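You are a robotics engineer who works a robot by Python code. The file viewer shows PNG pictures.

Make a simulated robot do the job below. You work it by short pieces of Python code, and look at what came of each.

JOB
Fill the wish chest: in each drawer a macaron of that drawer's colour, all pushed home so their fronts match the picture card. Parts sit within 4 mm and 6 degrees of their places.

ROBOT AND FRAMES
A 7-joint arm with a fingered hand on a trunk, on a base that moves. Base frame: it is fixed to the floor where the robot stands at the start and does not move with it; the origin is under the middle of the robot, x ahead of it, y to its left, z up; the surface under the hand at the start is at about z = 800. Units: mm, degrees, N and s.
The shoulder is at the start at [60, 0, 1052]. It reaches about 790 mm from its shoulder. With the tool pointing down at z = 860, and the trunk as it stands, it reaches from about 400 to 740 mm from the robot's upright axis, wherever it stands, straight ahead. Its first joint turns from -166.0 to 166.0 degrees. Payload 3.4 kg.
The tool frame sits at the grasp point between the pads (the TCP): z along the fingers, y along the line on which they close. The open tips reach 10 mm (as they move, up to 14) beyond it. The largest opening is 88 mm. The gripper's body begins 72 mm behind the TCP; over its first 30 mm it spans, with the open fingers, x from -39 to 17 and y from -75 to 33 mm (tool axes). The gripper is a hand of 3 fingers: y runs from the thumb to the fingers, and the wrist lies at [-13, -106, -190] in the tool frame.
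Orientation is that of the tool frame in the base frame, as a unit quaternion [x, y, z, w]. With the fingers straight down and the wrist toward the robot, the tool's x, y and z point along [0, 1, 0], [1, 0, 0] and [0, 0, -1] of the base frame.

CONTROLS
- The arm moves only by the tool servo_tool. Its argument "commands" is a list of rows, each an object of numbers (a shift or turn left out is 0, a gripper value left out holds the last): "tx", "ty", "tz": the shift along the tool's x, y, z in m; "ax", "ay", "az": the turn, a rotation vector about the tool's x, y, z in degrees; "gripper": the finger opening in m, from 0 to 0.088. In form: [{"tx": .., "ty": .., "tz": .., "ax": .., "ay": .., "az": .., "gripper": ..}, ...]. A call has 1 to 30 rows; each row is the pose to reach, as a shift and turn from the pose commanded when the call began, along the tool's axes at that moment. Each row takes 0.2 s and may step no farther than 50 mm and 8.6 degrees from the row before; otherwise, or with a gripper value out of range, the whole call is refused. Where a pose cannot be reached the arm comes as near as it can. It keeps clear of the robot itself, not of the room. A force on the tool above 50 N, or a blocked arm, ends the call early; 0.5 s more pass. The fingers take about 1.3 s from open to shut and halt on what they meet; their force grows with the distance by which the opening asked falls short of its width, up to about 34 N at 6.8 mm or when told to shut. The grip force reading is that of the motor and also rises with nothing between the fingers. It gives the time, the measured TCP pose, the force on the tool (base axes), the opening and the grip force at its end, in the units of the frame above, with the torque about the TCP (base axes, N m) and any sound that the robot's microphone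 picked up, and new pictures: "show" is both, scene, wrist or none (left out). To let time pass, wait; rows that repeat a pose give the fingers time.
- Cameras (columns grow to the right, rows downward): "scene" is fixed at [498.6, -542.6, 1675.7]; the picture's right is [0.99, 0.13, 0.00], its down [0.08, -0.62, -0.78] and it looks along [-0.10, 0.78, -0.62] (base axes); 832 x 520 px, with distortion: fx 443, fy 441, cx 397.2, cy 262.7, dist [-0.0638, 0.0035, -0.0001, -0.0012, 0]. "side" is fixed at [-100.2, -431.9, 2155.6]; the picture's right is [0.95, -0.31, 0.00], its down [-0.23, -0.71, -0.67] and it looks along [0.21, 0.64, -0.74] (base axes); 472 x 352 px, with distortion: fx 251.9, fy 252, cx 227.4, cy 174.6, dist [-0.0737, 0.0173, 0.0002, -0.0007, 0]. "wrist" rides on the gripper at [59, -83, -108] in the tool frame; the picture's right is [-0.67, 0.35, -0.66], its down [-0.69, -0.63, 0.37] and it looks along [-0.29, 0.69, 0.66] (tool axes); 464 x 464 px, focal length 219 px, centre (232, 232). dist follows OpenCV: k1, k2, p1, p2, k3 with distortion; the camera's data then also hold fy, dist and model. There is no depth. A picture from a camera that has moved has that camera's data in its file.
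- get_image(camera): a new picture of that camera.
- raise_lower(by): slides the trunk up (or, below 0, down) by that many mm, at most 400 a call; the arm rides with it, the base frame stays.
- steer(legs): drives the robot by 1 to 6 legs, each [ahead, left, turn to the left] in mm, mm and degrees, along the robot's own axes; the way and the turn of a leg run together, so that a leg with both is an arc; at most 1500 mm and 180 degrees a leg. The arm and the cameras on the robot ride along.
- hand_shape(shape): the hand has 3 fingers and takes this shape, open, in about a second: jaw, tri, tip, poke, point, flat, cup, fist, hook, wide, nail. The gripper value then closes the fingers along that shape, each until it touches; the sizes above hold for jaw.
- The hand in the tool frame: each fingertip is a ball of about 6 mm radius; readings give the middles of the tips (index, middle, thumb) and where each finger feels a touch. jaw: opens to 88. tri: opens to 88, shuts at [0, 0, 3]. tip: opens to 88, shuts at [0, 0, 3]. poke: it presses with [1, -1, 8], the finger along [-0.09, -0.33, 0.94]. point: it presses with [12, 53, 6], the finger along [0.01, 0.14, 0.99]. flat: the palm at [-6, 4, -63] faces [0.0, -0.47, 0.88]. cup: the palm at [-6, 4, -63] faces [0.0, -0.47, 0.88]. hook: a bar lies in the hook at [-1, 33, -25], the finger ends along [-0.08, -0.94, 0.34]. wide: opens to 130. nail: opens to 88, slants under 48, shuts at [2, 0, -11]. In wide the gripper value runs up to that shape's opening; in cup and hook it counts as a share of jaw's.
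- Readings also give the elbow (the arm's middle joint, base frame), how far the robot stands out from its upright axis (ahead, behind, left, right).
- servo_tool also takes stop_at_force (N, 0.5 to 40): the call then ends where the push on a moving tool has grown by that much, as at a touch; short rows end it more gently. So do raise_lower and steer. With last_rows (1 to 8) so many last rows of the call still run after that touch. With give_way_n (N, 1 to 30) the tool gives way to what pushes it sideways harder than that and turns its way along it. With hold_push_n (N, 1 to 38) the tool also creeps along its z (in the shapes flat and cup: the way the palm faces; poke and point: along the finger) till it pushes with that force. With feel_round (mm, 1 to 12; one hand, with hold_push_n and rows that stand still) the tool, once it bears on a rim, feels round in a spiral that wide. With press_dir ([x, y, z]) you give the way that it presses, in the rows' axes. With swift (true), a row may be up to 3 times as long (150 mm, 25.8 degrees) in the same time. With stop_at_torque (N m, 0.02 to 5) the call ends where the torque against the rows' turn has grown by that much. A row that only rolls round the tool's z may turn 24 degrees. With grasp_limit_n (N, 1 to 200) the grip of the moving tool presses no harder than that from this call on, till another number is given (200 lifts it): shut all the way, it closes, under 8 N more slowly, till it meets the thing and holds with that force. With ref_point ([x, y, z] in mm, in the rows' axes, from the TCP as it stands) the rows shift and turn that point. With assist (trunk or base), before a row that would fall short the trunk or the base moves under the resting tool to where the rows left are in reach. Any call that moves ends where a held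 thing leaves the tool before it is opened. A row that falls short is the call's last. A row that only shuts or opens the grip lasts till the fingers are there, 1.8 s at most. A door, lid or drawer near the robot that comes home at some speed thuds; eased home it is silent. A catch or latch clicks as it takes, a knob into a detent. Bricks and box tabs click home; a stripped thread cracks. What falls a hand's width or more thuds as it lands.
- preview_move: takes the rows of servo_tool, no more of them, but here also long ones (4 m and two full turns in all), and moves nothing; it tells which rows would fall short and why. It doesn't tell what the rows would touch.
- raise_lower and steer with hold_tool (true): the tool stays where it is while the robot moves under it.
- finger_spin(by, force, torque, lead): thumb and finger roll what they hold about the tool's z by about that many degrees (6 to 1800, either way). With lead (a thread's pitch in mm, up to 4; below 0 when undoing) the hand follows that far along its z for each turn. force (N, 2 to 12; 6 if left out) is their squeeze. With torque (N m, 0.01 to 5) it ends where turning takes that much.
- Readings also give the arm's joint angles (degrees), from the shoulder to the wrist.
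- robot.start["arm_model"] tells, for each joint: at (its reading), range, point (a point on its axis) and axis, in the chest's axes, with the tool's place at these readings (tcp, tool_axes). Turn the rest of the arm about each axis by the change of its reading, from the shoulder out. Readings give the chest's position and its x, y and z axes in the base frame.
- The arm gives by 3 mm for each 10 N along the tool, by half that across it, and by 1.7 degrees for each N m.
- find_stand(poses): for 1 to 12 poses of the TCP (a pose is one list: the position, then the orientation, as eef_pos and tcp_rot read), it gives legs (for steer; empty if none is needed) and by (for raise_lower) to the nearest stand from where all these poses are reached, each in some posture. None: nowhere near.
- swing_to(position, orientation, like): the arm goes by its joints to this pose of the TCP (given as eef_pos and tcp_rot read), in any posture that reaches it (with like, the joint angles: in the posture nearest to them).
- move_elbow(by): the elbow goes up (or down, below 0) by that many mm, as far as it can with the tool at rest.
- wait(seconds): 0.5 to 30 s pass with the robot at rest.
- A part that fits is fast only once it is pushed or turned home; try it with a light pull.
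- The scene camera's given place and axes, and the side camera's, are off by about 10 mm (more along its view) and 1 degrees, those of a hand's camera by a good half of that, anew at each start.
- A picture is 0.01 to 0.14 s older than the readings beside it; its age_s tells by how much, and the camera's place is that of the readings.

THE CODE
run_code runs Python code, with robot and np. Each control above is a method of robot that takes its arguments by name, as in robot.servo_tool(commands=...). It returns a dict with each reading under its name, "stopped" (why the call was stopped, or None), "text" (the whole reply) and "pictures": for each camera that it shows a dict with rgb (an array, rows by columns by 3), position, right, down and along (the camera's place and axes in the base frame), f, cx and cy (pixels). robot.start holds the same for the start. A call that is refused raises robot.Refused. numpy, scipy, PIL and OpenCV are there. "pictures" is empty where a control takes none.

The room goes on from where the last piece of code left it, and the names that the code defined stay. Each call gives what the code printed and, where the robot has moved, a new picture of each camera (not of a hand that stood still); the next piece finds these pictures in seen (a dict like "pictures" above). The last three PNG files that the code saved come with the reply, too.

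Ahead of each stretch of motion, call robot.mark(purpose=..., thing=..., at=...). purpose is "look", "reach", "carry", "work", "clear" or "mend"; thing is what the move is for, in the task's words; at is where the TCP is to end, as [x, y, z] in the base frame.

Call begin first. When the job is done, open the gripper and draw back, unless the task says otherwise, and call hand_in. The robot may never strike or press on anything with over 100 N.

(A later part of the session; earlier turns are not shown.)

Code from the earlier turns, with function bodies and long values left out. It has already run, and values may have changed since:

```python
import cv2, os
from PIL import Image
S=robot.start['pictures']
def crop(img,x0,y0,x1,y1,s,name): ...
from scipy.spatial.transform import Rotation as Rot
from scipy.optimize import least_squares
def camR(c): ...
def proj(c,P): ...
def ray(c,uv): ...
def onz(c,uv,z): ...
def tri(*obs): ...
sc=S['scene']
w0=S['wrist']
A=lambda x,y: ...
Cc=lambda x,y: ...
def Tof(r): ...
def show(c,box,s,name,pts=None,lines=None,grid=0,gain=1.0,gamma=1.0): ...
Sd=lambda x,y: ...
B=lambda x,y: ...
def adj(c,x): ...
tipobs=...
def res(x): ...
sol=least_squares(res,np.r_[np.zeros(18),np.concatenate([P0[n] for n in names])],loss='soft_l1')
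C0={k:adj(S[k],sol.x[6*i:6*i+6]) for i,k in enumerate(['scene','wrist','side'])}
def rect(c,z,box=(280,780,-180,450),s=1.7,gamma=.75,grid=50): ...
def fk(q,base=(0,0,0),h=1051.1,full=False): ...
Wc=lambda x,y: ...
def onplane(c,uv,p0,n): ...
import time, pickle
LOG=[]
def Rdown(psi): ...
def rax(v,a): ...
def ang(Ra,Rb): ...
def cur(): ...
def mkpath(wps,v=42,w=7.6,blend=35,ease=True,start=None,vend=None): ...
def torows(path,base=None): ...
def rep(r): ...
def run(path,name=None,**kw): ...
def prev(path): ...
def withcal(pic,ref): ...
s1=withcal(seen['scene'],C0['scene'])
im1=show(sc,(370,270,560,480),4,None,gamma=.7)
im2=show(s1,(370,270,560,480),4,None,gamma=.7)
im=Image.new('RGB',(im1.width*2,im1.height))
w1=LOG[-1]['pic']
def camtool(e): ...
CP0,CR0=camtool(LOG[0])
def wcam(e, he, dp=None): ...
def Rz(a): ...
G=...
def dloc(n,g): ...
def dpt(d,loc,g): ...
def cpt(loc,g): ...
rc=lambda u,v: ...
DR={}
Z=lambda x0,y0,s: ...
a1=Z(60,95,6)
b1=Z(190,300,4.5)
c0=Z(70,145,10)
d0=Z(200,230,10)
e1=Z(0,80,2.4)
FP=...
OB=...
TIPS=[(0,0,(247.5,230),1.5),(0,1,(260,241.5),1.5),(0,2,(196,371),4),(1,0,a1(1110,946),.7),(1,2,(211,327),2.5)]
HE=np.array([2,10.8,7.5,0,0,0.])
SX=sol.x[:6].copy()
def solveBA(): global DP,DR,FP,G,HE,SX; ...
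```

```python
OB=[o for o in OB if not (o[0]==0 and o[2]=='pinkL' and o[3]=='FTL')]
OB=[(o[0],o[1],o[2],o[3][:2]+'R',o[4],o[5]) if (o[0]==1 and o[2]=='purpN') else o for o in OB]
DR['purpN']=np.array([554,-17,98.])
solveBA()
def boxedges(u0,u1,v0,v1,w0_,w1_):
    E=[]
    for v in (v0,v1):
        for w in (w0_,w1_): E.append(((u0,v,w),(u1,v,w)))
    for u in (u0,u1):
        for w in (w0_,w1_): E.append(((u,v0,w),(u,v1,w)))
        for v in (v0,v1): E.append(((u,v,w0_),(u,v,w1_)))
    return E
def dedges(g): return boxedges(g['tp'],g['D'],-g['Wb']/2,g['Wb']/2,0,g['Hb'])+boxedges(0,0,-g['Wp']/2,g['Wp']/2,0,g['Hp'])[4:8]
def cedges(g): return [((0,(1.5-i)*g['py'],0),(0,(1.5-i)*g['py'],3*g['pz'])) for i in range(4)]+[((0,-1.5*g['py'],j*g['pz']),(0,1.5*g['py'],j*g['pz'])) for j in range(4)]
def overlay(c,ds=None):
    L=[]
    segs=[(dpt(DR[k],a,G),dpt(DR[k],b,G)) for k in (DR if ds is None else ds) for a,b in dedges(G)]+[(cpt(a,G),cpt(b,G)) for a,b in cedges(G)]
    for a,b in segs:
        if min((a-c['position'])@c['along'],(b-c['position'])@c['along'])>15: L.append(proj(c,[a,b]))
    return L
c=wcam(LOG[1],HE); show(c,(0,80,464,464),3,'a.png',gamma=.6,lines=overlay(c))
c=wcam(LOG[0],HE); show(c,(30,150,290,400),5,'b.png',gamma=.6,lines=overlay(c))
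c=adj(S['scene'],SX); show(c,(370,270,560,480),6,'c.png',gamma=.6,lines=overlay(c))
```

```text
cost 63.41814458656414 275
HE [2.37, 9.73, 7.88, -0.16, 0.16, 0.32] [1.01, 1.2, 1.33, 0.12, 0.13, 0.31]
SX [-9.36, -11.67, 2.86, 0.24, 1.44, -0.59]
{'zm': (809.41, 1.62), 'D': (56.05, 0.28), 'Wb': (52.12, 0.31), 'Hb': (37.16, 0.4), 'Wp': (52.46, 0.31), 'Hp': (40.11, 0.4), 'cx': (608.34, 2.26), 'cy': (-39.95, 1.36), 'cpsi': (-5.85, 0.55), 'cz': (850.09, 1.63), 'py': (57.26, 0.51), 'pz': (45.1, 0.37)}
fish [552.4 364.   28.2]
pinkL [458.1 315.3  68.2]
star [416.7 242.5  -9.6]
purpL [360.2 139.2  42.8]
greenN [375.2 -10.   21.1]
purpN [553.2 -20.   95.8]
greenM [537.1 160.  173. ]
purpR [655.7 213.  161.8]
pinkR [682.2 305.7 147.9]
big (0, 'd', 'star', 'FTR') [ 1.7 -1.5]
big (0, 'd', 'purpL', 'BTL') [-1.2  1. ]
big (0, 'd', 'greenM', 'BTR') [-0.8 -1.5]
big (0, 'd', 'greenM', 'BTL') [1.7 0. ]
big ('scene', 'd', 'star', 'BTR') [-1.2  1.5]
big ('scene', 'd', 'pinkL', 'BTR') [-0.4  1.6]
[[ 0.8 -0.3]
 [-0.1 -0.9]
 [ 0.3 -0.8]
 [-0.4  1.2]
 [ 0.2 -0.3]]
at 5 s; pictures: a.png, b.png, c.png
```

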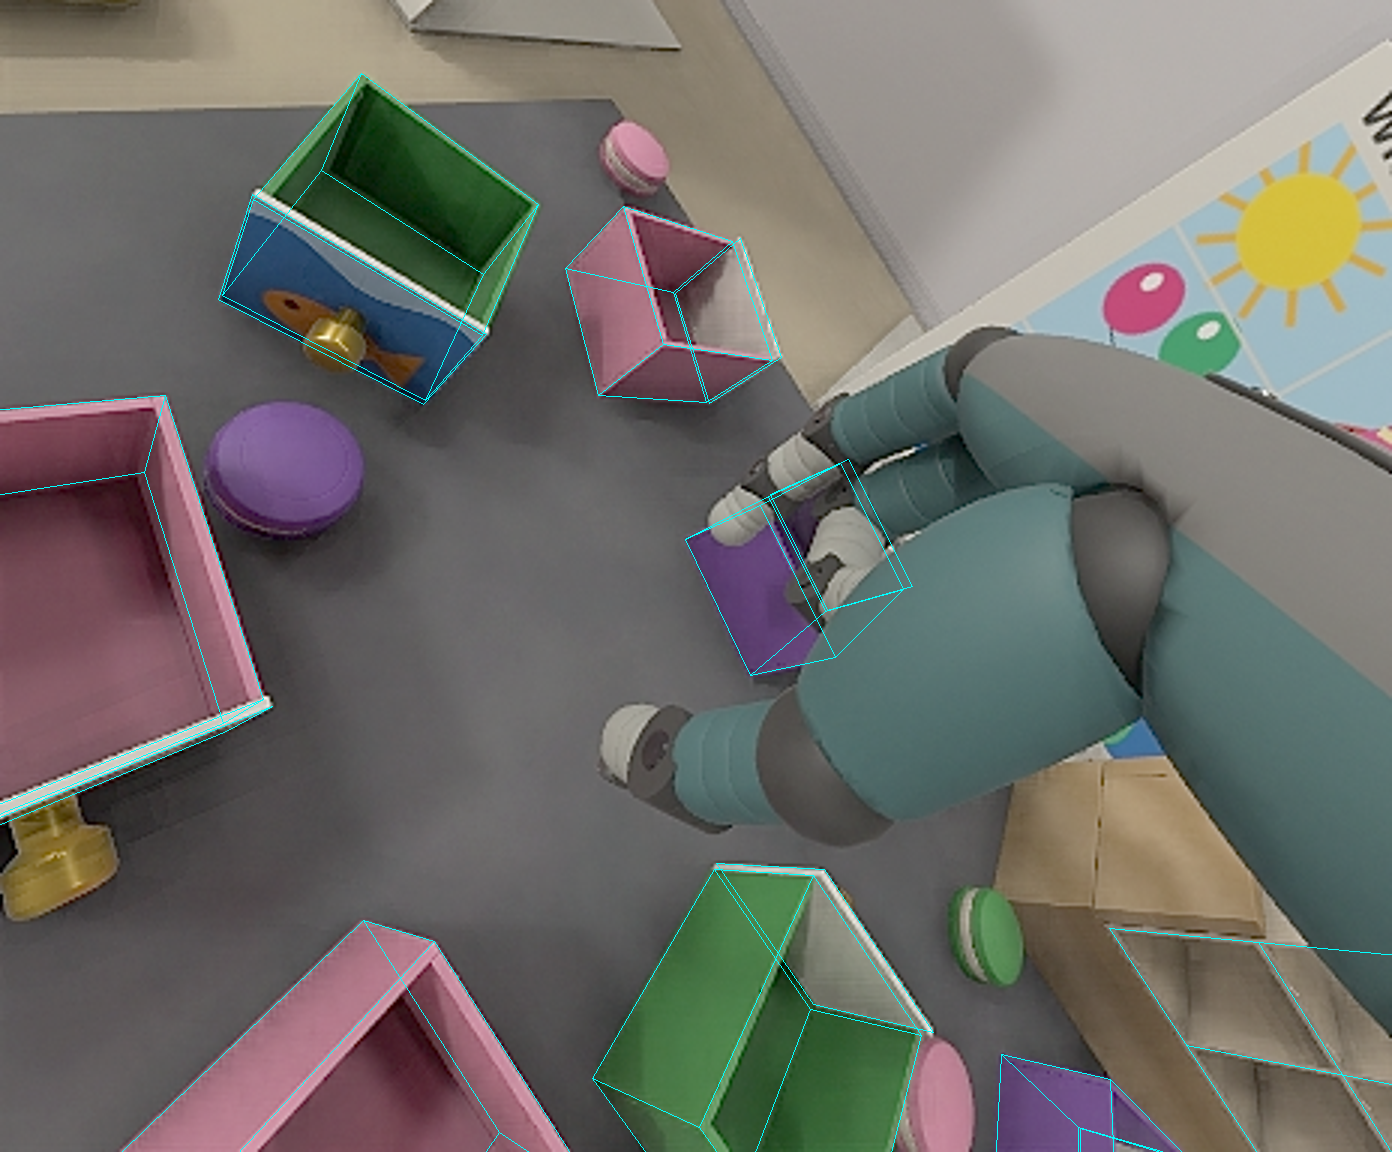

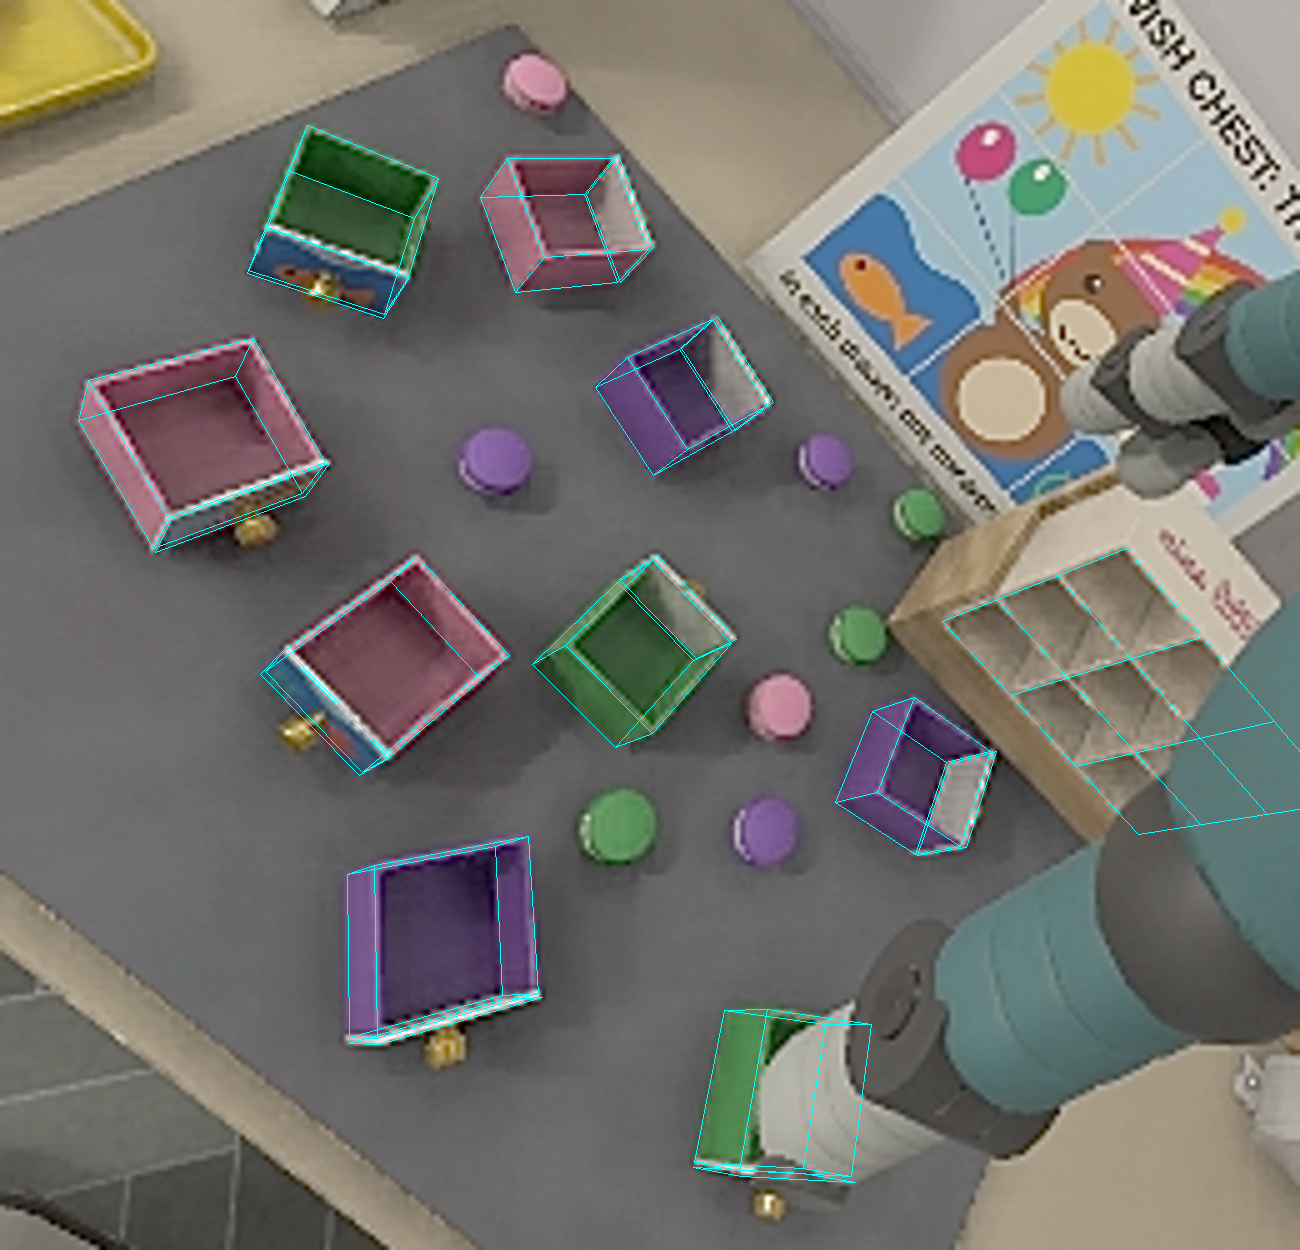

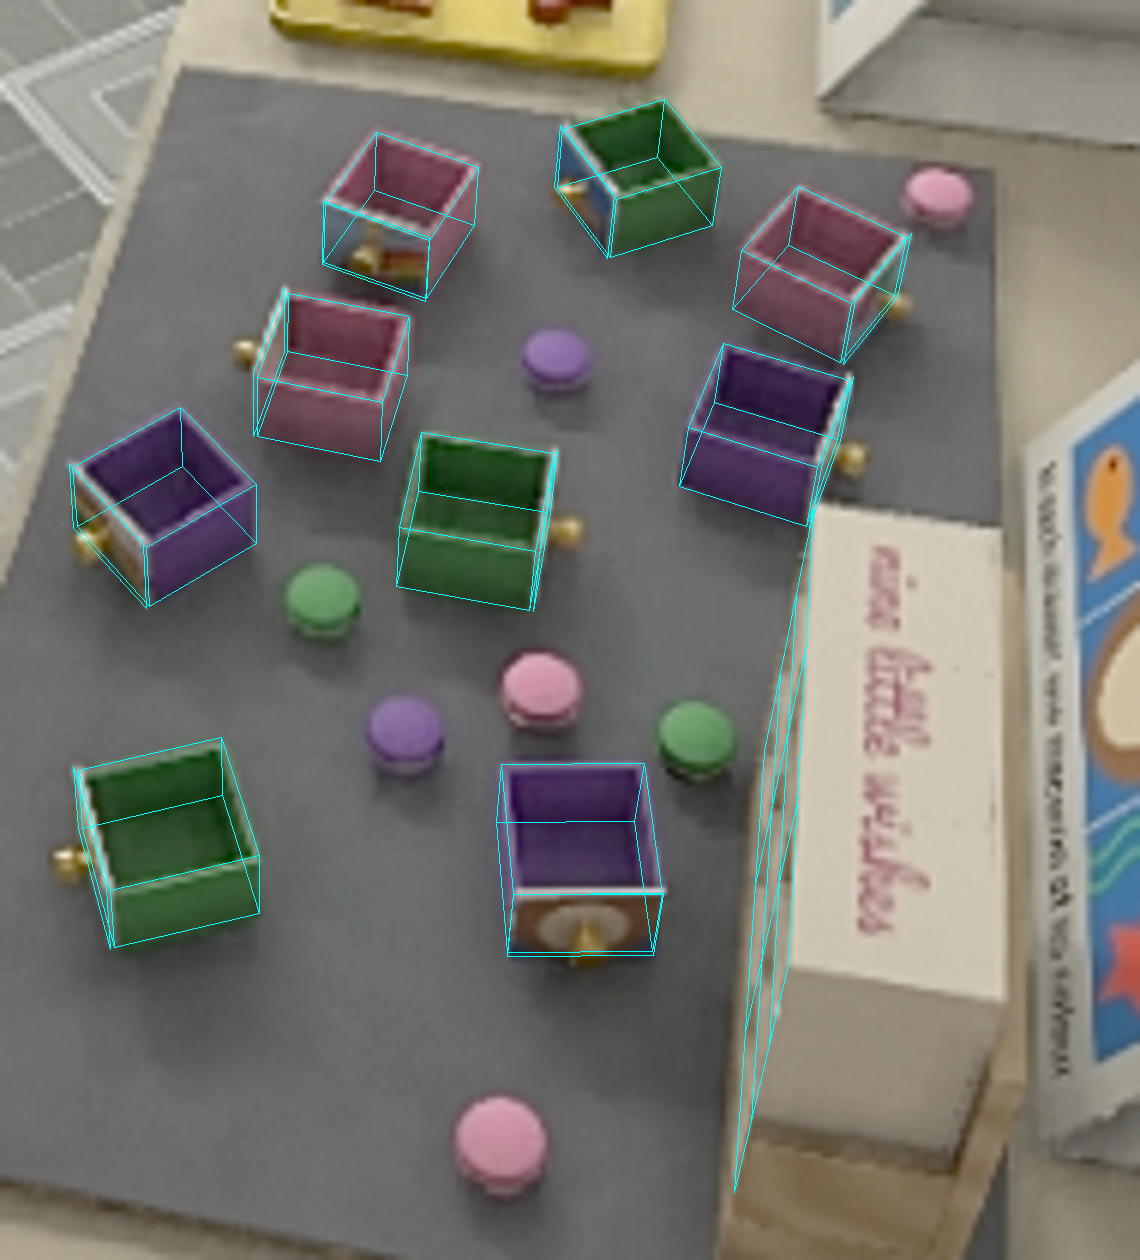

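```python
from scipy.ndimage import map_coordinates
from scipy.spatial import ConvexHull
G.update(mR=14.5,mH=16.)
def macpts(m,g,z=None):
    a=np.linspace(0,2*np.pi,72,endpoint=False); R_,H=g['mR'],g['mH']; z0=g['zm'] if z is None else z
    return np.concatenate([np.stack([m[0]+r*np.cos(a),m[1]+r*np.sin(a),np.full(72,z0+h)],1) for r,h in [(R_-2.5,0),(R_-.6,1.5),(R_,3.5),(R_,H-3.5),(R_-.6,H-1.8),(R_-2.5,H-.3)]])
def colscore(img,col):
    a=img.astype(float); r,g,b=a[...,0],a[...,1],a[...,2]; s=r+g+b+30
    return {'green':(g-(r+b)/2)/s,'pink':(r-g)/s,'purple':(b-g)/s}[col]
def macedge(c,m,col,rng=5,z=None):
    uv=proj(c,macpts(m,G,z)); ctr=uv.mean(0); h=ConvexHull(uv); sc_=colscore(c['rgb'],col); out=[]
    for a in np.linspace(0,2*np.pi,36,endpoint=False):
        n=np.array([np.cos(a),np.sin(a)]); k=np.argmax(uv@n); ts=np.arange(-rng,rng+.01,.25); P=uv[k]+ts[:,None]*n
        if P.min()<1 or P[:,0].max()>sc_.shape[1]-2 or P[:,1].max()>sc_.shape[0]-2: continue
        pr=map_coordinates(sc_,P[:,::-1].T,order=1); hi=np.max(pr); lo=np.median(pr[-4:])
        if hi<.06 or abs(lo)>.025: continue
        j=np.where(pr>(hi+lo)/2)[0][-1]
        if j+1>=len(ts): continue
        t=ts[j]+.25*(pr[j]-(hi+lo)/2)/(pr[j]-pr[j+1]); out.append((n,uv[k]+t*n))
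    return out
def macfit(cams,m,col,free=False,verbose=True,it=(6,3,2)):
    m=np.array(m[:2],float); g=dict(G)
    for rng in it:
        E=[(c,macedge(c,m,col,rng)) for c in cams]
        def res(x):
            if free: g.update(mR=x[2],mH=x[3])
            r=[]
            for c,ed in E:
                uv=proj(c,macpts(x,g)); r+=[np.max(uv@n)-q@n for n,q in ed]
            return np.array(r)
        if sum(len(e) for c,e in E)<6: 
            print('  macaron not found',col,m); return None
        s=least_squares(res,np.r_[m,[G['mR'],G['mH']]] if free else m,loss='cauchy',f_scale=.5); m=s.x[:2]
    if verbose: print('  mac',col,s.x.round(1),'n',[len(e) for c,e in E],'med',np.median(abs(s.fun)).round(2))
    return m
MC=dict(p1=('purple',(524,339)),p2=('purple',(485,63)),p3=('purple',(666,141)),g1=('green',(449,123)),g2=('green',(595,72)),g3=('green',(684,77)),k1=('pink',(537,88)),k2=('pink',(527,-97)),k3=('pink',(715,385)))
cw0=wcam(LOG[0],HE); cw1=wcam(LOG[1],HE); cs0=adj(S['scene'],SX)
macfit([cw1],(524,339),'purple',True); macfit([cw0,cw1],MC['k3'][1],'pink',True); macfit([cw0,cw1],MC['g2'][1],'green',True); macfit([cw0,cs0],MC['g1'][1],'green',True);macfit([cw0,cs0],MC['p2'][1],'purple',True);macfit([cw0,cs0],MC['k1'][1],'pink',True)
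```

```text
mac purple [521.8 342.1  14.8  16. ] n [11] med 0.08
  mac pink [721.7 384.7  16.5  15.4] n [2, 12] med 0.09
  mac green [597.   68.4  14.9  15.7] n [25, 30] med 0.21
  mac green [449.2 123.6  14.4  16.7] n [23, 24] med 0.24
  mac purple [485.5  62.5  14.4  17.5] n [23, 29] med 0.18
  mac pink [536.3  90.7  14.3  17.7] n [15, 16] med 0.27
at 5 s; pictures: none, as the robot has not moved
```

```python
G.update(mR=14.7,mH=16.3)
def toolcam(c):
    o=dict(c); o['position']=c['tR'].T@(c['position']-c['tp']); o['right'],o['down'],o['along']=camR(c)@c['tR']; return o
tc=toolcam(cw1)
for nme,u in dict(thIP=(220,331),thMCP=(276,335),inDIP=(253,241),inPIP=(273,224),inMCP=(325,203)).items():
    print(nme,[onplane(tc,u,np.array([x,0,0.]),np.array([1,0,0.])) for x in (0,4)])
show(cw1,(180,180,340,380),6,'a.png',gamma=.6,grid=10,pts=proj(tc,LOG[1]['r']['fingertips']))
show(s1,(435,275,490,330),18,'b.png',gamma=.6,grid=10,pts=proj(cs0,LOG[1]['p']+np.array(LOG[1]['r']['fingertips'])@LOG[1]['R'].T))
for k,(col,m) in list(MC.items()):
    q=macfit([cw1] if k=='p1' else [cw0,cs0] if k not in('k3','g2') else [cw0,cw1],m,col)
    if q is not None: MC[k]=(col,q)
```

```text
thIP [array([  0. , -32.2,  -6.2]), array([  4. , -35. , -12.4])]
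thMCP [array([  0. , -36.5, -42.8]), array([  4. , -39. , -46.6])]
inDIP [array([ 0., 38., -2.]), array([ 4. , 30.6, -8.5])]
inPIP [array([  0. ,  48.2, -18.1]), array([  4. ,  40.1, -23.5])]
inMCP [array([  0. ,  42.1, -58.3]), array([  4. ,  34.4, -61.1])]
  mac purple [521.7 342.3] n [27] med 0.14
  mac purple [485.7  62.9] n [29, 34] med 0.19
  mac purple [667.1 139.4] n [33, 0] med 0.2
  mac green [449.5 123.7] n [30, 27] med 0.17
  mac green [596.8  68.8] n [29, 36] med 0.23
  mac green [686.  74.] n [28, 0] med 0.17
  mac pink [537.8  91.3] n [20, 19] med 0.24
  mac pink [526.5 -96.9] n [0, 17] med 0.11
  mac pink [719.9 386.1] n [15, 13] med 0.33
at 5 s; pictures: a.png, b.png
```

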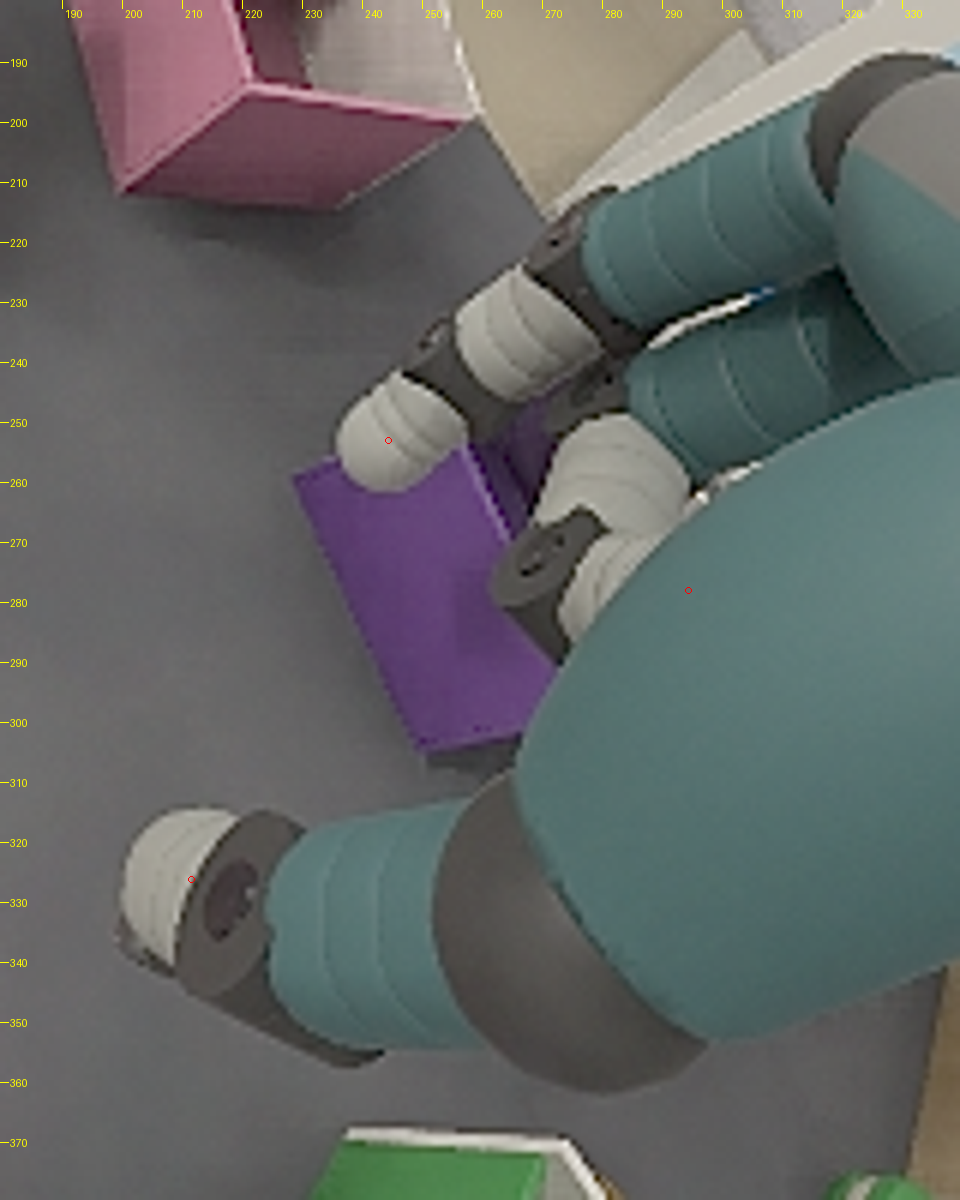

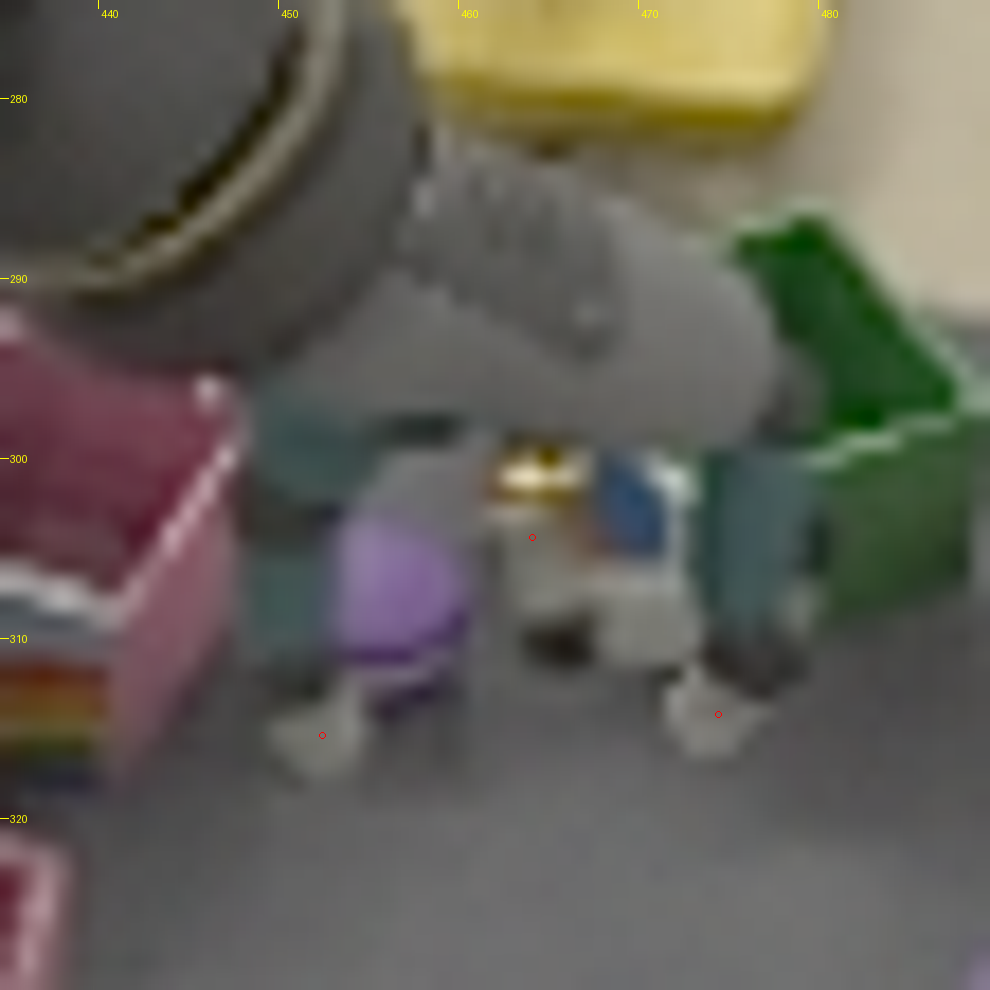

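```python
m=MC['p1'][1]
robot.mark(purpose='reach',thing='purple macaron',at=[float(m[0]),float(m[1]),821.5])
path=mkpath([dict(p=[m[0],m[1],872],R=Rdown(92),g=42,b=15),dict(p=[m[0],m[1],860])])
prev(path)
r=run(path,name='h_p1b')
c=wcam(LOG[-1],HE); macfit([c],m,'purple'); macfit([c,cw1],m,'purple',True)
show(c,(0,0,464,464),2.6,'a.png',gamma=.6,lines=overlay(c),pts=proj(c,c['tp']+np.array(r['fingertips'])@c['tR'].T))
```

```text
every row is in reach
fingertips at the last pose, as now bent (base frame): [[520.0, 371.0, 856.0], [528.0, 340.0, 899.0], [521.0, 314.0, 857.0]]
t 8.2 pos [521.4, 342.1, 859.2] F [0.5, -0.5, -0.3] w 42.5 ff 0.1 q [1.5, 74.3, 62.9, 58.5, -31.3, 51.9, -55.8]   {}
  mac purple [519.7 343.1] n [32] med 0.17
  mac purple [521.5 342.3  14.7  16.5] n [17, 24] med 0.27
at 8 s; pictures: scene, wrist, side, a.png
```

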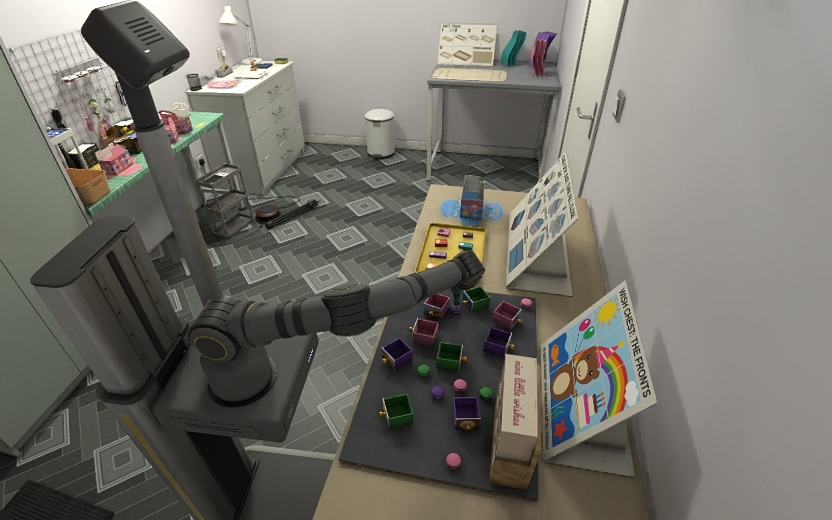

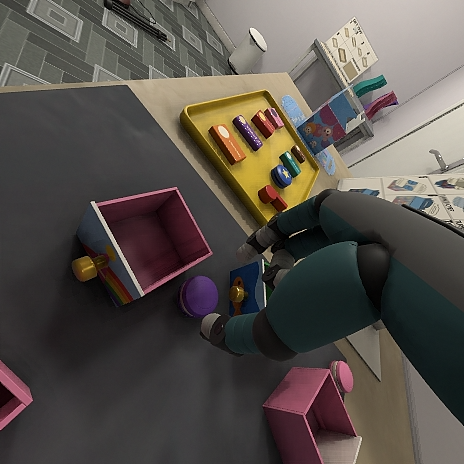

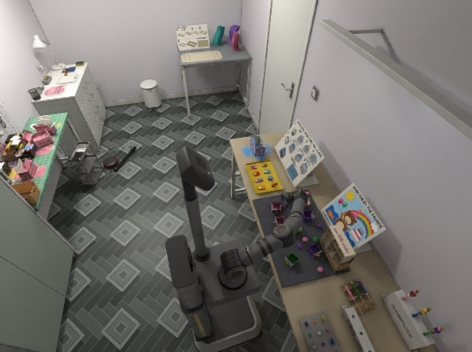

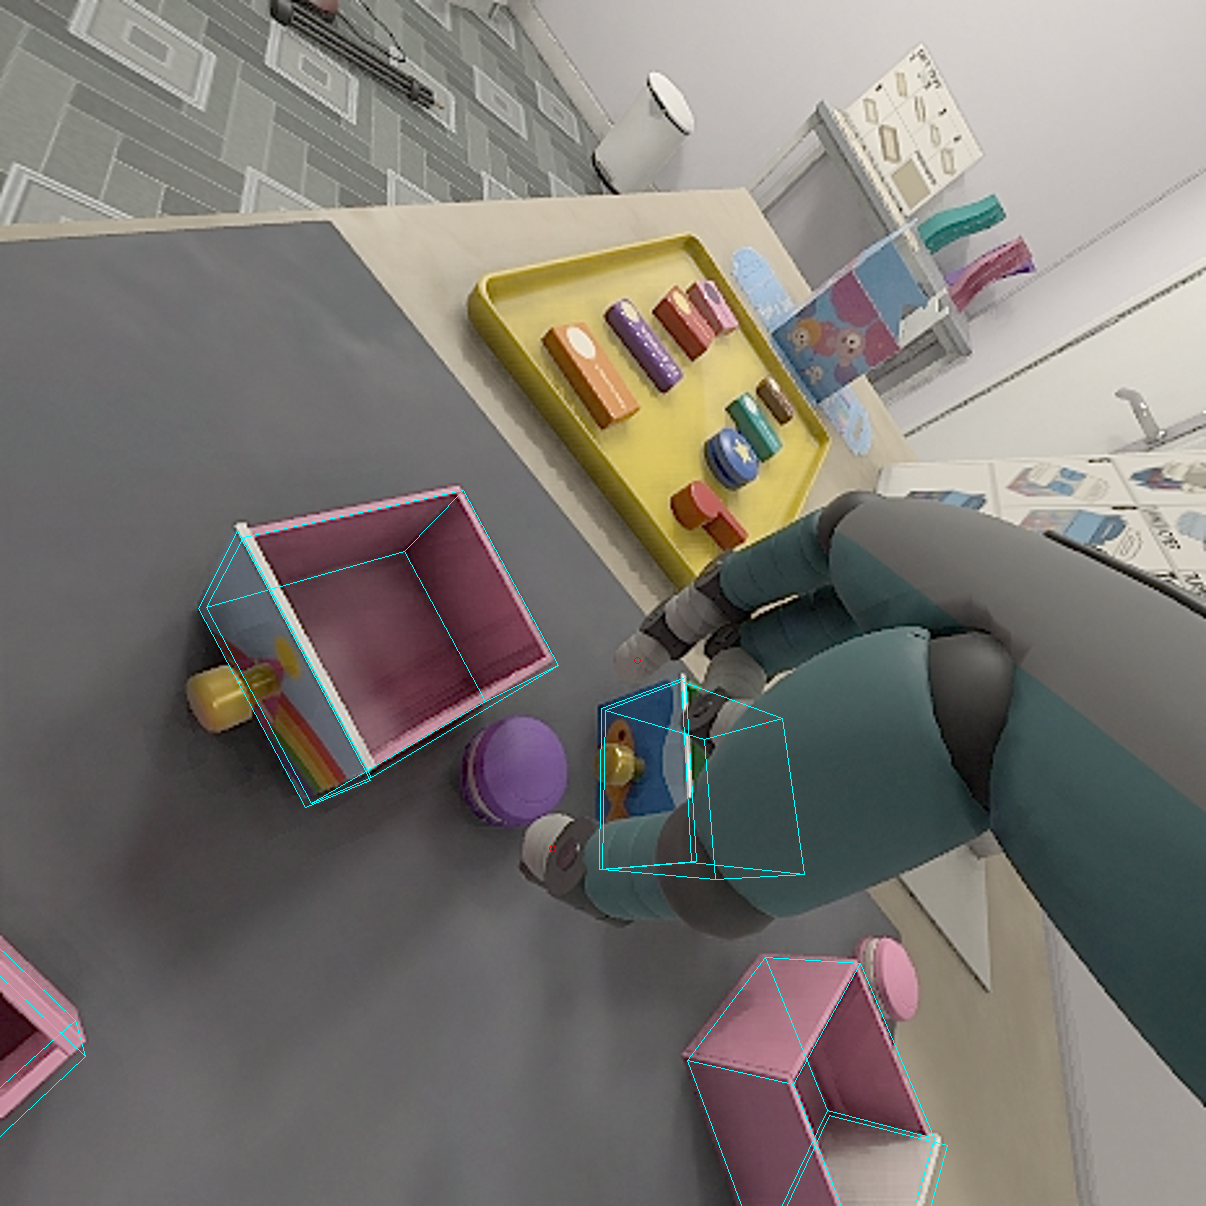

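```python
COL=dict(fish='green',greenN='green',greenM='green',pinkL='pink',star='pink',pinkR='pink',purpL='purple',purpN='purple',purpR='purple')
HANDPOLY=np.array([(464,222),(370,196),(335,186),(312,190),(270,212),(232,245),(236,266),(258,275),(262,305),(240,310),(205,308),(195,330),(205,350),(280,366),(305,356),(375,326),(464,432)],np.int32)
HMASK=np.zeros((464,464),np.uint8); cv2.fillPoly(HMASK,[HANDPOLY],1)
def chroma(img,col):
    a=img.astype(float); r,g,b=a[...,0],a[...,1],a[...,2]
    return {'green':g-(r+b)/2,'pink':(r-g)*.7+(b-g)*.5,'purple':(b-g)*.7+(r-g)*.4}[col]
def dpose(d,g): return np.array([d[0],d[1],g['zm']]),Rz(d[2])
# normalised drawer coordinates -> local mm:  a in 0..1 (plate back .. rear), b in -1..1, c in 0..1 (box) ; kind 'P' = plate top ridge, 'F' = plate front-top edge
def dlocal(K,N,g):
    L=np.stack([g['tp']+N[:,0]*(g['D']-g['tp']),N[:,1]*g['Wb']/2,N[:,2]*g['Hb']],1)
    for kk,u in (('P',g['tp']/2),('F',0.)):
        m=K==kk; L[m,0]=u; L[m,2]=g['Hp']
    return L
def hits_box(o,P,t,R,lo,hi):
    a=(o-t)@R; d=(P-t)@R-a; d[np.abs(d)<1e-9]=1e-9; t0=(lo-a)/d; t1=(hi-a)/d
    tn=np.minimum(t0,t1).max(1); tf=np.maximum(t0,t1).min(1); return (tn<tf)&(tn<.995)&(tf>0)
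def profile(sc_,uv,n,ts):
    tg=np.array([-n[1],n[0]]); return np.mean([map_coordinates(sc_,(uv+k*tg+ts[:,None]*n)[:,::-1].T,order=1) for k in (-1.5,-.75,0,.75,1.5)],0)
def drawer_meas(c,t,R,col,g,rng=3,occ=(),mask=True):
    """returns list of (kind, normalised point, image normal, image point)"""
    o=(c['position']-t)@R; H,W=c['rgb'].shape[:2]; ch=chroma(c['rgb'],col); wh=c['rgb'].astype(float).min(2); out=[]
    ff=dict(a0=o[0]<0,a1=o[0]>g['D'],b0=o[1]<-g['Wb']/2,b1=o[1]>g['Wb']/2,c0=o[2]<0,c1=o[2]>g['Hb']); E=[]
    for b in (0,1):
        for cc in (0,1):
            if ff['b%d'%b]!=ff['c%d'%cc]: E.append(('B',(.1,2*b-1,cc),(.96,2*b-1,cc)))
    for cc in (0,1):
        if ff['a1']!=ff['c%d'%cc]: E.append(('B',(1,-.92,cc),(1,.92,cc)))
    for b in (0,1):
        if ff['a1']!=ff['b%d'%b]: E.append(('B',(1,2*b-1,.08),(1,2*b-1,.92)))
    if o[2]>g['Hp']+10: E.append(('P' if o[0]<8 else 'F',(0,-.85,1),(0,.85,1)))
    ctr=proj(c,t+R@np.array([28,0,18.]))[0]; ts=np.arange(-rng-2,rng+2.01,.25)
    for kind,a,b in E:
        ends=t+dlocal(np.array([kind]*2),np.array([a,b],float),g)@R.T
        if ((ends-c['position'])@c['along']).min()<20: continue
        e2=proj(c,ends); Lp=np.linalg.norm(e2[1]-e2[0])
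        if Lp<7: continue
        ns=int(np.clip(Lp/6,2,9)); N=np.array(a)+np.outer((np.arange(ns)+.5)/ns,np.subtract(b,a)); P=t+dlocal(np.array([kind]*ns),N,g)@R.T; uv=proj(c,P)
        n=np.array([e2[1,1]-e2[0,1],e2[0,0]-e2[1,0]])/Lp
        if n@(e2.mean(0)-ctr)<0: n=-n
        if kind=='F':
            if n@(proj(c,ends.mean(0)+R[:,2]*3)[0]-e2.mean(0)+proj(c,ends.mean(0)-R[:,0]*3)[0]-e2.mean(0))<0: n=-n
        bad=np.zeros(ns,bool)
        for ob in occ: bad|=hits_box(c['position'],P,*ob)
        if kind=='B': bad|=hits_box(c['position'],P,t,R,np.array([-.5,-g['Wb']/2-1,0]),np.array([g['tp']+.5,g['Wb']/2+1,g['Hp']+1]))
        for i in range(ns):
            u=uv[i]
            if bad[i] or u[0]<rng+4 or u[1]<rng+4 or u[0]>W-rng-5 or u[1]>H-rng-5: continue
            if mask is not None and W==464 and (HMASK if mask is True else mask)[int(u[1]),int(u[0])]: continue
            if kind=='B':
                pr=profile(ch,u,n,ts); lo=np.median(pr[-4:]); 
                if abs(lo)>12 or pr.max()-lo<14: continue
                gr=-np.gradient(pr); js=[j for j in range(6,len(ts)-6) if gr[j]>=gr[j-1] and gr[j]>gr[j+1] and gr[j]>.55*gr.max()]
                if not js: continue
                j=js[-1]; hi=pr[max(j-7,0):j].max(); half=(hi+lo)/2; jj=np.where(pr>half)[0][-1]
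                if jj+1>=len(ts) or abs(jj-j)>4: continue
                tt=ts[jj]+.25*(pr[jj]-half)/(pr[jj]-pr[jj+1])
            elif kind=='F':
                pr=profile(wh,u,n,ts); lo=np.median(pr[-4:]); j=np.argmax(pr)
                if pr[j]-lo<45: continue
                half=(pr[j]+lo)/2; jj=np.where(pr>half)[0][-1]
                if jj+1>=len(ts): continue
                tt=ts[jj]+.25*(pr[jj]-half)/(pr[jj]-pr[jj+1])
            else:
                pr=profile(wh,u,n,ts); j=np.argmax(pr)
                if j<4 or j>len(ts)-5: continue
                l0,l1=pr[:j].min(),pr[j:].min()
                if pr[j]-max(l0,l1)<25: continue
                h0,h1=(pr[j]+l0)/2,(pr[j]+l1)/2; j0=np.where(pr[:j]<h0)[0][-1]; j1=j+np.where(pr[j:]<h1)[0][0]
                tt=(ts[j0]+.25*(h0-pr[j0])/(pr[j0+1]-pr[j0])+ts[j1]-.25*(h1-pr[j1])/(pr[j1-1]-pr[j1]))/2
            if abs(tt)<=rng+.5: out.append((kind,N[i],n,u+tt*n))
    return out
def occluders(skip,present):
    oc=[(*dpose(DR[k],G),np.array([-1,-27.,0]),np.array([57,27.,41])) for k in present if k!=skip]
    oc.append((cpt((0,0,0),G),Rz(G['cpsi']),np.array([-3,-98.,-42]),np.array([72,98.,138])))
    return oc
for e in LOG: e['present']=list(DR)
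MEAS={}; CMEAS={}
def getcam(v): return adj(S['scene'],SX) if v=='scene' else wcam(LOG[v],HE,DP.get(v))
def measure(v,rng):
    c=getcam(v); pres=list(DR) if v=='scene' else LOG[v]['present']; MEAS[v]={}
    for k in pres:
        m=drawer_meas(c,*dpose(DR[k],G),COL[k],G,rng,occluders(k,pres))
        if m: MEAS[v][k]=[np.array(z) for z in zip(*m)]
def cloc(N,g): return np.stack([N[:,0],(1.5-N[:,1])*g['py'],N[:,2]*g['pz']],1)
def solve2(useclick=True,verbose=True,fixhe=False):
    global HE,SX,G,DR,FP,DP
    gk=['zm','D','Wb','Hb','Hp','cx','cy','cpsi','cz','py','pz']; dk=list(DR); fk_=list(FP); vs=sorted({v for v in list(MEAS)+list(CMEAS) if v!='scene'})
    x0=np.r_[HE,SX,[G[k] for k in gk],np.concatenate([DR[k] for k in dk]),np.concatenate([FP[k] for k in fk_]),np.concatenate([DP.get(v,np.zeros(6)) for v in vs])]
    OBu=[o for o in OB if o[1]!='d']
    def un(x):
        i=12; g=dict(G); g.update(zip(gk,x[i:i+len(gk)])); i+=len(gk); d=dict(zip(dk,x[i:i+3*len(dk)].reshape(-1,3))); i+=3*len(dk); f=dict(zip(fk_,x[i:i+3*len(fk_)].reshape(-1,3))); i+=3*len(fk_)
        return x[:6],x[6:12],g,d,f,dict(zip(vs,x[i:].reshape(-1,6)))
    info={}
    def res(x):
        he,sx,g,d,f,dp=un(x); cams={v:wcam(LOG[v],he,dp[v]) for v in vs}; cams['scene']=adj(S['scene'],sx); r=[]
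        for v,c in cams.items():
            Ps=[];ns=[];qs=[]
            for k,(K,N,n,q) in MEAS.get(v,{}).items():
                t,R=dpose(d[k],g); Ps.append(t+dlocal(K,N,g)@R.T); ns.append(n); qs.append(q)
            if v in CMEAS:
                N,n,q=CMEAS[v]; Ps.append(cpt(cloc(N,g),g)); ns.append(n); qs.append(q)
            if Ps:
                e=((proj(c,np.concatenate(Ps))-np.concatenate(qs))*np.concatenate(ns)).sum(1); info[v]=e; r.append(e/.45)
            oo=[o for o in OBu if o[0]==v]
            if oo:
                P=np.array([cpt((0,(1.5-s[0])*g['py'],s[1]*g['pz']),g) if k=='c' else f[n] for _,k,n,s,uv,sg in oo])
                r.append(((proj(c,P)-np.array([o[4] for o in oo]))/np.array([o[5]*1.5 for o in oo])[:,None]).ravel())
        for v,i,uv,sg in TIPS:
            c=cams[v]; r.append((proj(c,c['tp']+c['tR']@np.array(LOG[v]['r']['fingertips'][i]))[0]-uv)/sg)
        for k,Q,uv in tipobs[:2]: r.append((proj(cams['scene'],Q)[0]-uv)/1.)
        r+=[he/np.array([7,7,7,.7,.7,.7]),sx/np.array([10,10,10,1,1,1]),[(f['matc'][2]-g['zm'])/.5]]
        for v in vs: r.append(dp[v]/np.array([.4]*3+[.08]*3))
        return np.concatenate(r)
    s=least_squares(res,x0,loss='soft_l1',x_scale='jac',max_nfev=15); HE,SX,G,DR,FP,DP=un(s.x); res(s.x)
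    if verbose:
        sd=np.sqrt(np.diag(np.linalg.pinv(s.jac.T@s.jac)))
        print('HE',HE.round(2).tolist(),sd[:6].round(2).tolist()); print({k:(round(float(G[k]),2),round(float(sd[12+i]),2)) for i,k in enumerate(gk)})
        print({k:DR[k].round(1).tolist() for k in DR})
        for v in info: print(v,len(info[v]),np.median(abs(info[v])).round(2),DP[v].round(2).tolist() if v in DP else '')
t0=time.time()
for rng in (5,3,2):
    for v in [0,1,2,'scene']: measure(v,rng if v in(1,2) else 2)
    solve2(verbose=rng==2)
print(time.time()-t0)
c=getcam(2); show(c,(0,150,400,464),3.4,'a.png',gamma=.6,lines=overlay(c),pts=np.concatenate([m[3] for m in MEAS[2].values()]))
macfit([c],MC['p1'][1],'purple'); macfit([getcam(1)],MC['p1'][1],'purple')
```

```text
HE [2.57, 8.88, 6.85, -0.07, 0.12, 0.28] [0.49, 0.51, 0.79, 0.09, 0.08, 0.25]
{'zm': (808.97, 1.03), 'D': (56.11, 0.17), 'Wb': (52.95, 0.16), 'Hb': (38.08, 0.24), 'Hp': (40.76, 0.22), 'cx': (607.58, 1.78), 'cy': (-40.88, 1.25), 'cpsi': (-6.02, 0.63), 'cz': (850.23, 1.21), 'py': (57.39, 0.63), 'pz': (45.09, 0.48)}
{'fish': [551.9, 364.4, 28.3], 'pinkL': [456.8, 315.7, 68.4], 'star': [415.6, 242.4, -9.8], 'purpL': [359.1, 139.5, 42.9], 'greenN': [375.3, -11.6, 20.5], 'purpN': [552.8, -20.5, 96.5], 'greenM': [536.4, 159.8, 173.7], 'purpR': [654.5, 212.9, 161.4], 'pinkR': [681.8, 305.8, 147.7]}
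0 116 0.18 [-0.08, -0.22, -0.06, -0.04, -0.01, -0.08]
1 131 0.07 [-0.08, 0.25, -0.24, 0.04, 0.08, -0.0]
2 68 0.1 [0.18, 0.05, 0.62, 0.05, -0.01, 0.07]
scene 99 0.19 
14.423156976699829
  mac purple [520.6 343. ] n [26] med 0.35
  mac purple [521.  342.8] n [23] med 0.27
at 8 s; pictures: a.png
```

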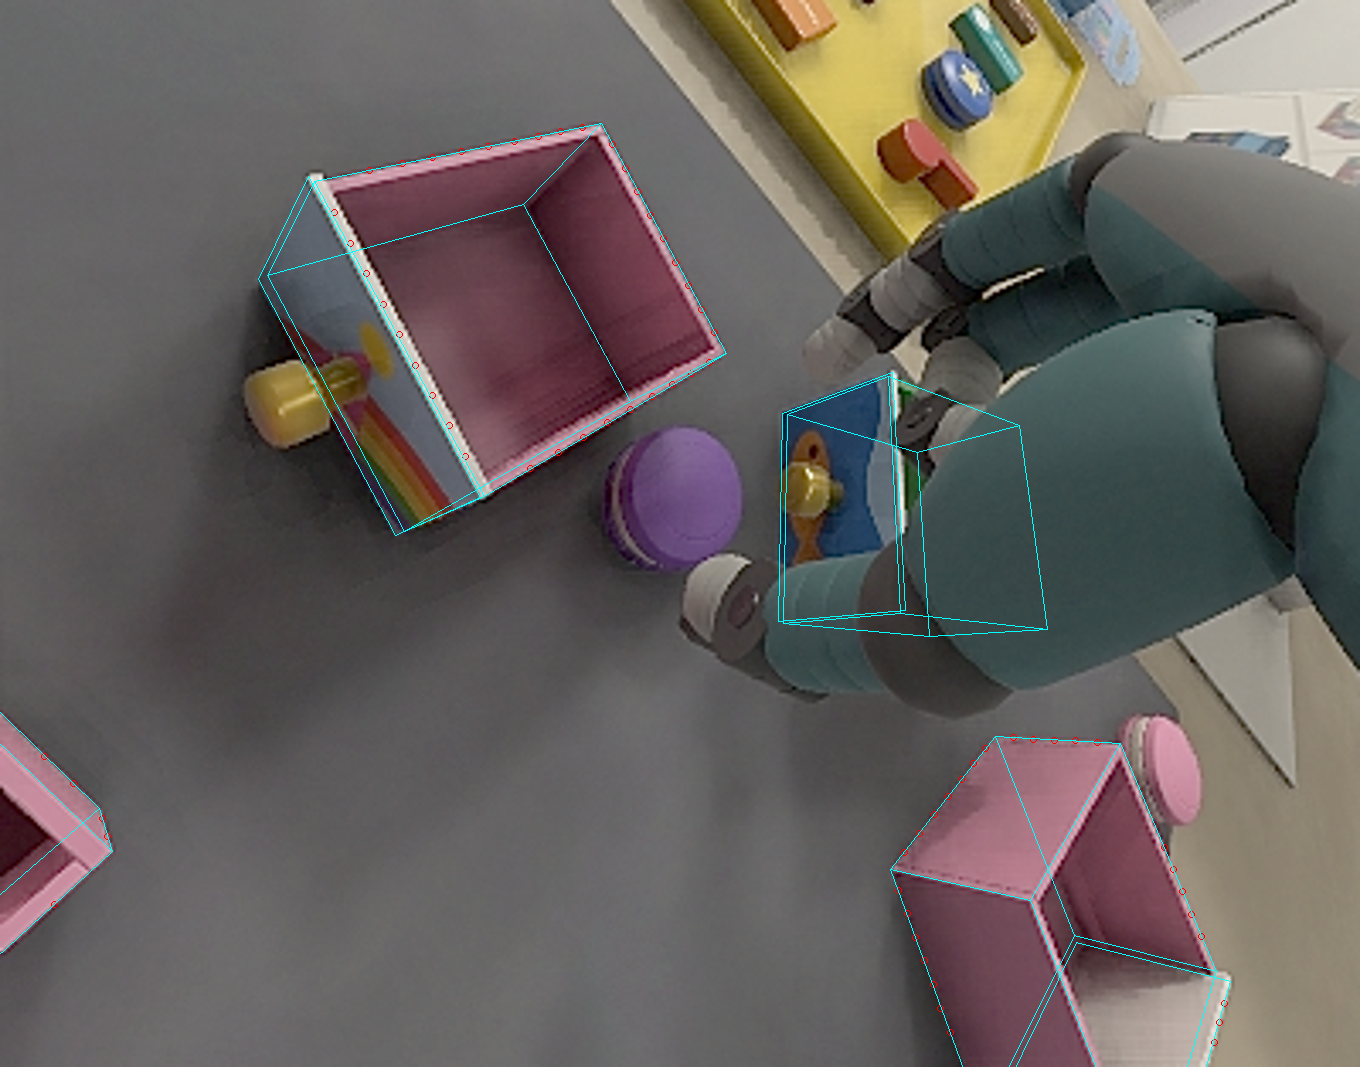

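```python
def dcentre(k): return DR[k][:2]+28*Rz(DR[k][2])[:2,0]
def grab_mac(m,R,z=821.):
    p=np.array([m[0],m[1],z]); path=mkpath([dict(p=p,R=R,v=22)]); path.append((p,R,path[-1][2])); path.append((p,R,0))
    r=run(path,grasp_limit_n=5); print(r['fingertips'],[l for l in r['text'].split('\n') if 'touch' in l or 'sound' in l or 'feel' in l])
    return r
r=grab_mac((520.8,342.9),Rdown(92))
print(r['text'])
if 22<r['gripper_width']<32:
    d=dcentre('purpL'); R=Rdown(DR['purpL'][2]+42.5)
    robot.mark(purpose='carry',thing='purple macaron',at=[d[0],d[1],845])
    path=mkpath([dict(p=[520.8,342.9,895],b=25),dict(p=[d[0],d[1],895],R=R,b=25),dict(p=[d[0],d[1],868])]); prev(path)
    r=run(path,name='d_purpL')
```

```text
t 10.7 pos [520.3, 343.7, 820.9] F [-0.5, -0.1, -1.0] w 26.8 ff 5.0 q [0.9, 78.6, 61.4, 57.6, -31.7, 48.7, -58.3]   {'touch': [[-0.1, 14.5, 3.0], None, [-0.1, -13.6, 2.3]]}
[[-0.5, 19.6, 3.4], [-6.9, -3.0, -44.5], [0.4, -19.1, 1.6]] ['touch: [[-0.1, 14.5, 3.0], -, [-0.1, -13.6, 2.3]]']
t: 10.7
eef_pos: [520.3, 343.7, 820.9]
tcp_rot: [-0.015, 1.0, 0.0, -0.001]
ft_force: [-0.5, -0.1, -1.0]
mean force: [0.21, -0.06, 0.08]
wrist_torque: [0.0, 0.01, 0.05]
gripper_width: 26.8
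finger_force: 5.0
shape: tip
fingertips: [[-0.5, 19.6, 3.4], [-6.9, -3.0, -44.5], [0.4, -19.1, 1.6]]
touch: [[-0.1, 14.5, 3.0], -, [-0.1, -13.6, 2.3]]
joint angles: [0.9, 78.6, 61.4, 57.6, -31.7, 48.7, -58.3]
elbow: [317.1, 26.3, 1085.3]
joints allow a turn about the tool's z of: [140.0, -20.0]
trunk travel left (down, up): [-525.0, 65.0]
robot x, y, heading: [-1.4, 1.2, -0.2]
stands out: [590.0, 245.0, 383.0, 237.0]
chest position: [-0.7, 0.0, 1052.6]
chest axes: [[1.0, 0.0, -0.0001], [0.0, 1.0, -0.0009], [0.0001, 0.0009, 1.0]]
every row is in reach
fingertips at the last pose, as now bent (base frame): [[382.0, 176.0, 864.0], [387.0, 154.0, 911.0], [379.0, 139.0, 865.0]]
t 14.0 pos [379.7, 156.6, 866.6] F [-0.6, 0.3, 0.7] w 25.7 ff 4.9 q [56.9, 53.6, 75.4, 124.7, -28.8, 31.3, -56.0]   {'touch': [[-0.8, 15.2, 3.0], None, [0.4, -14.0, 2.4]]}
at 14 s; pictures: scene, wrist, side
```

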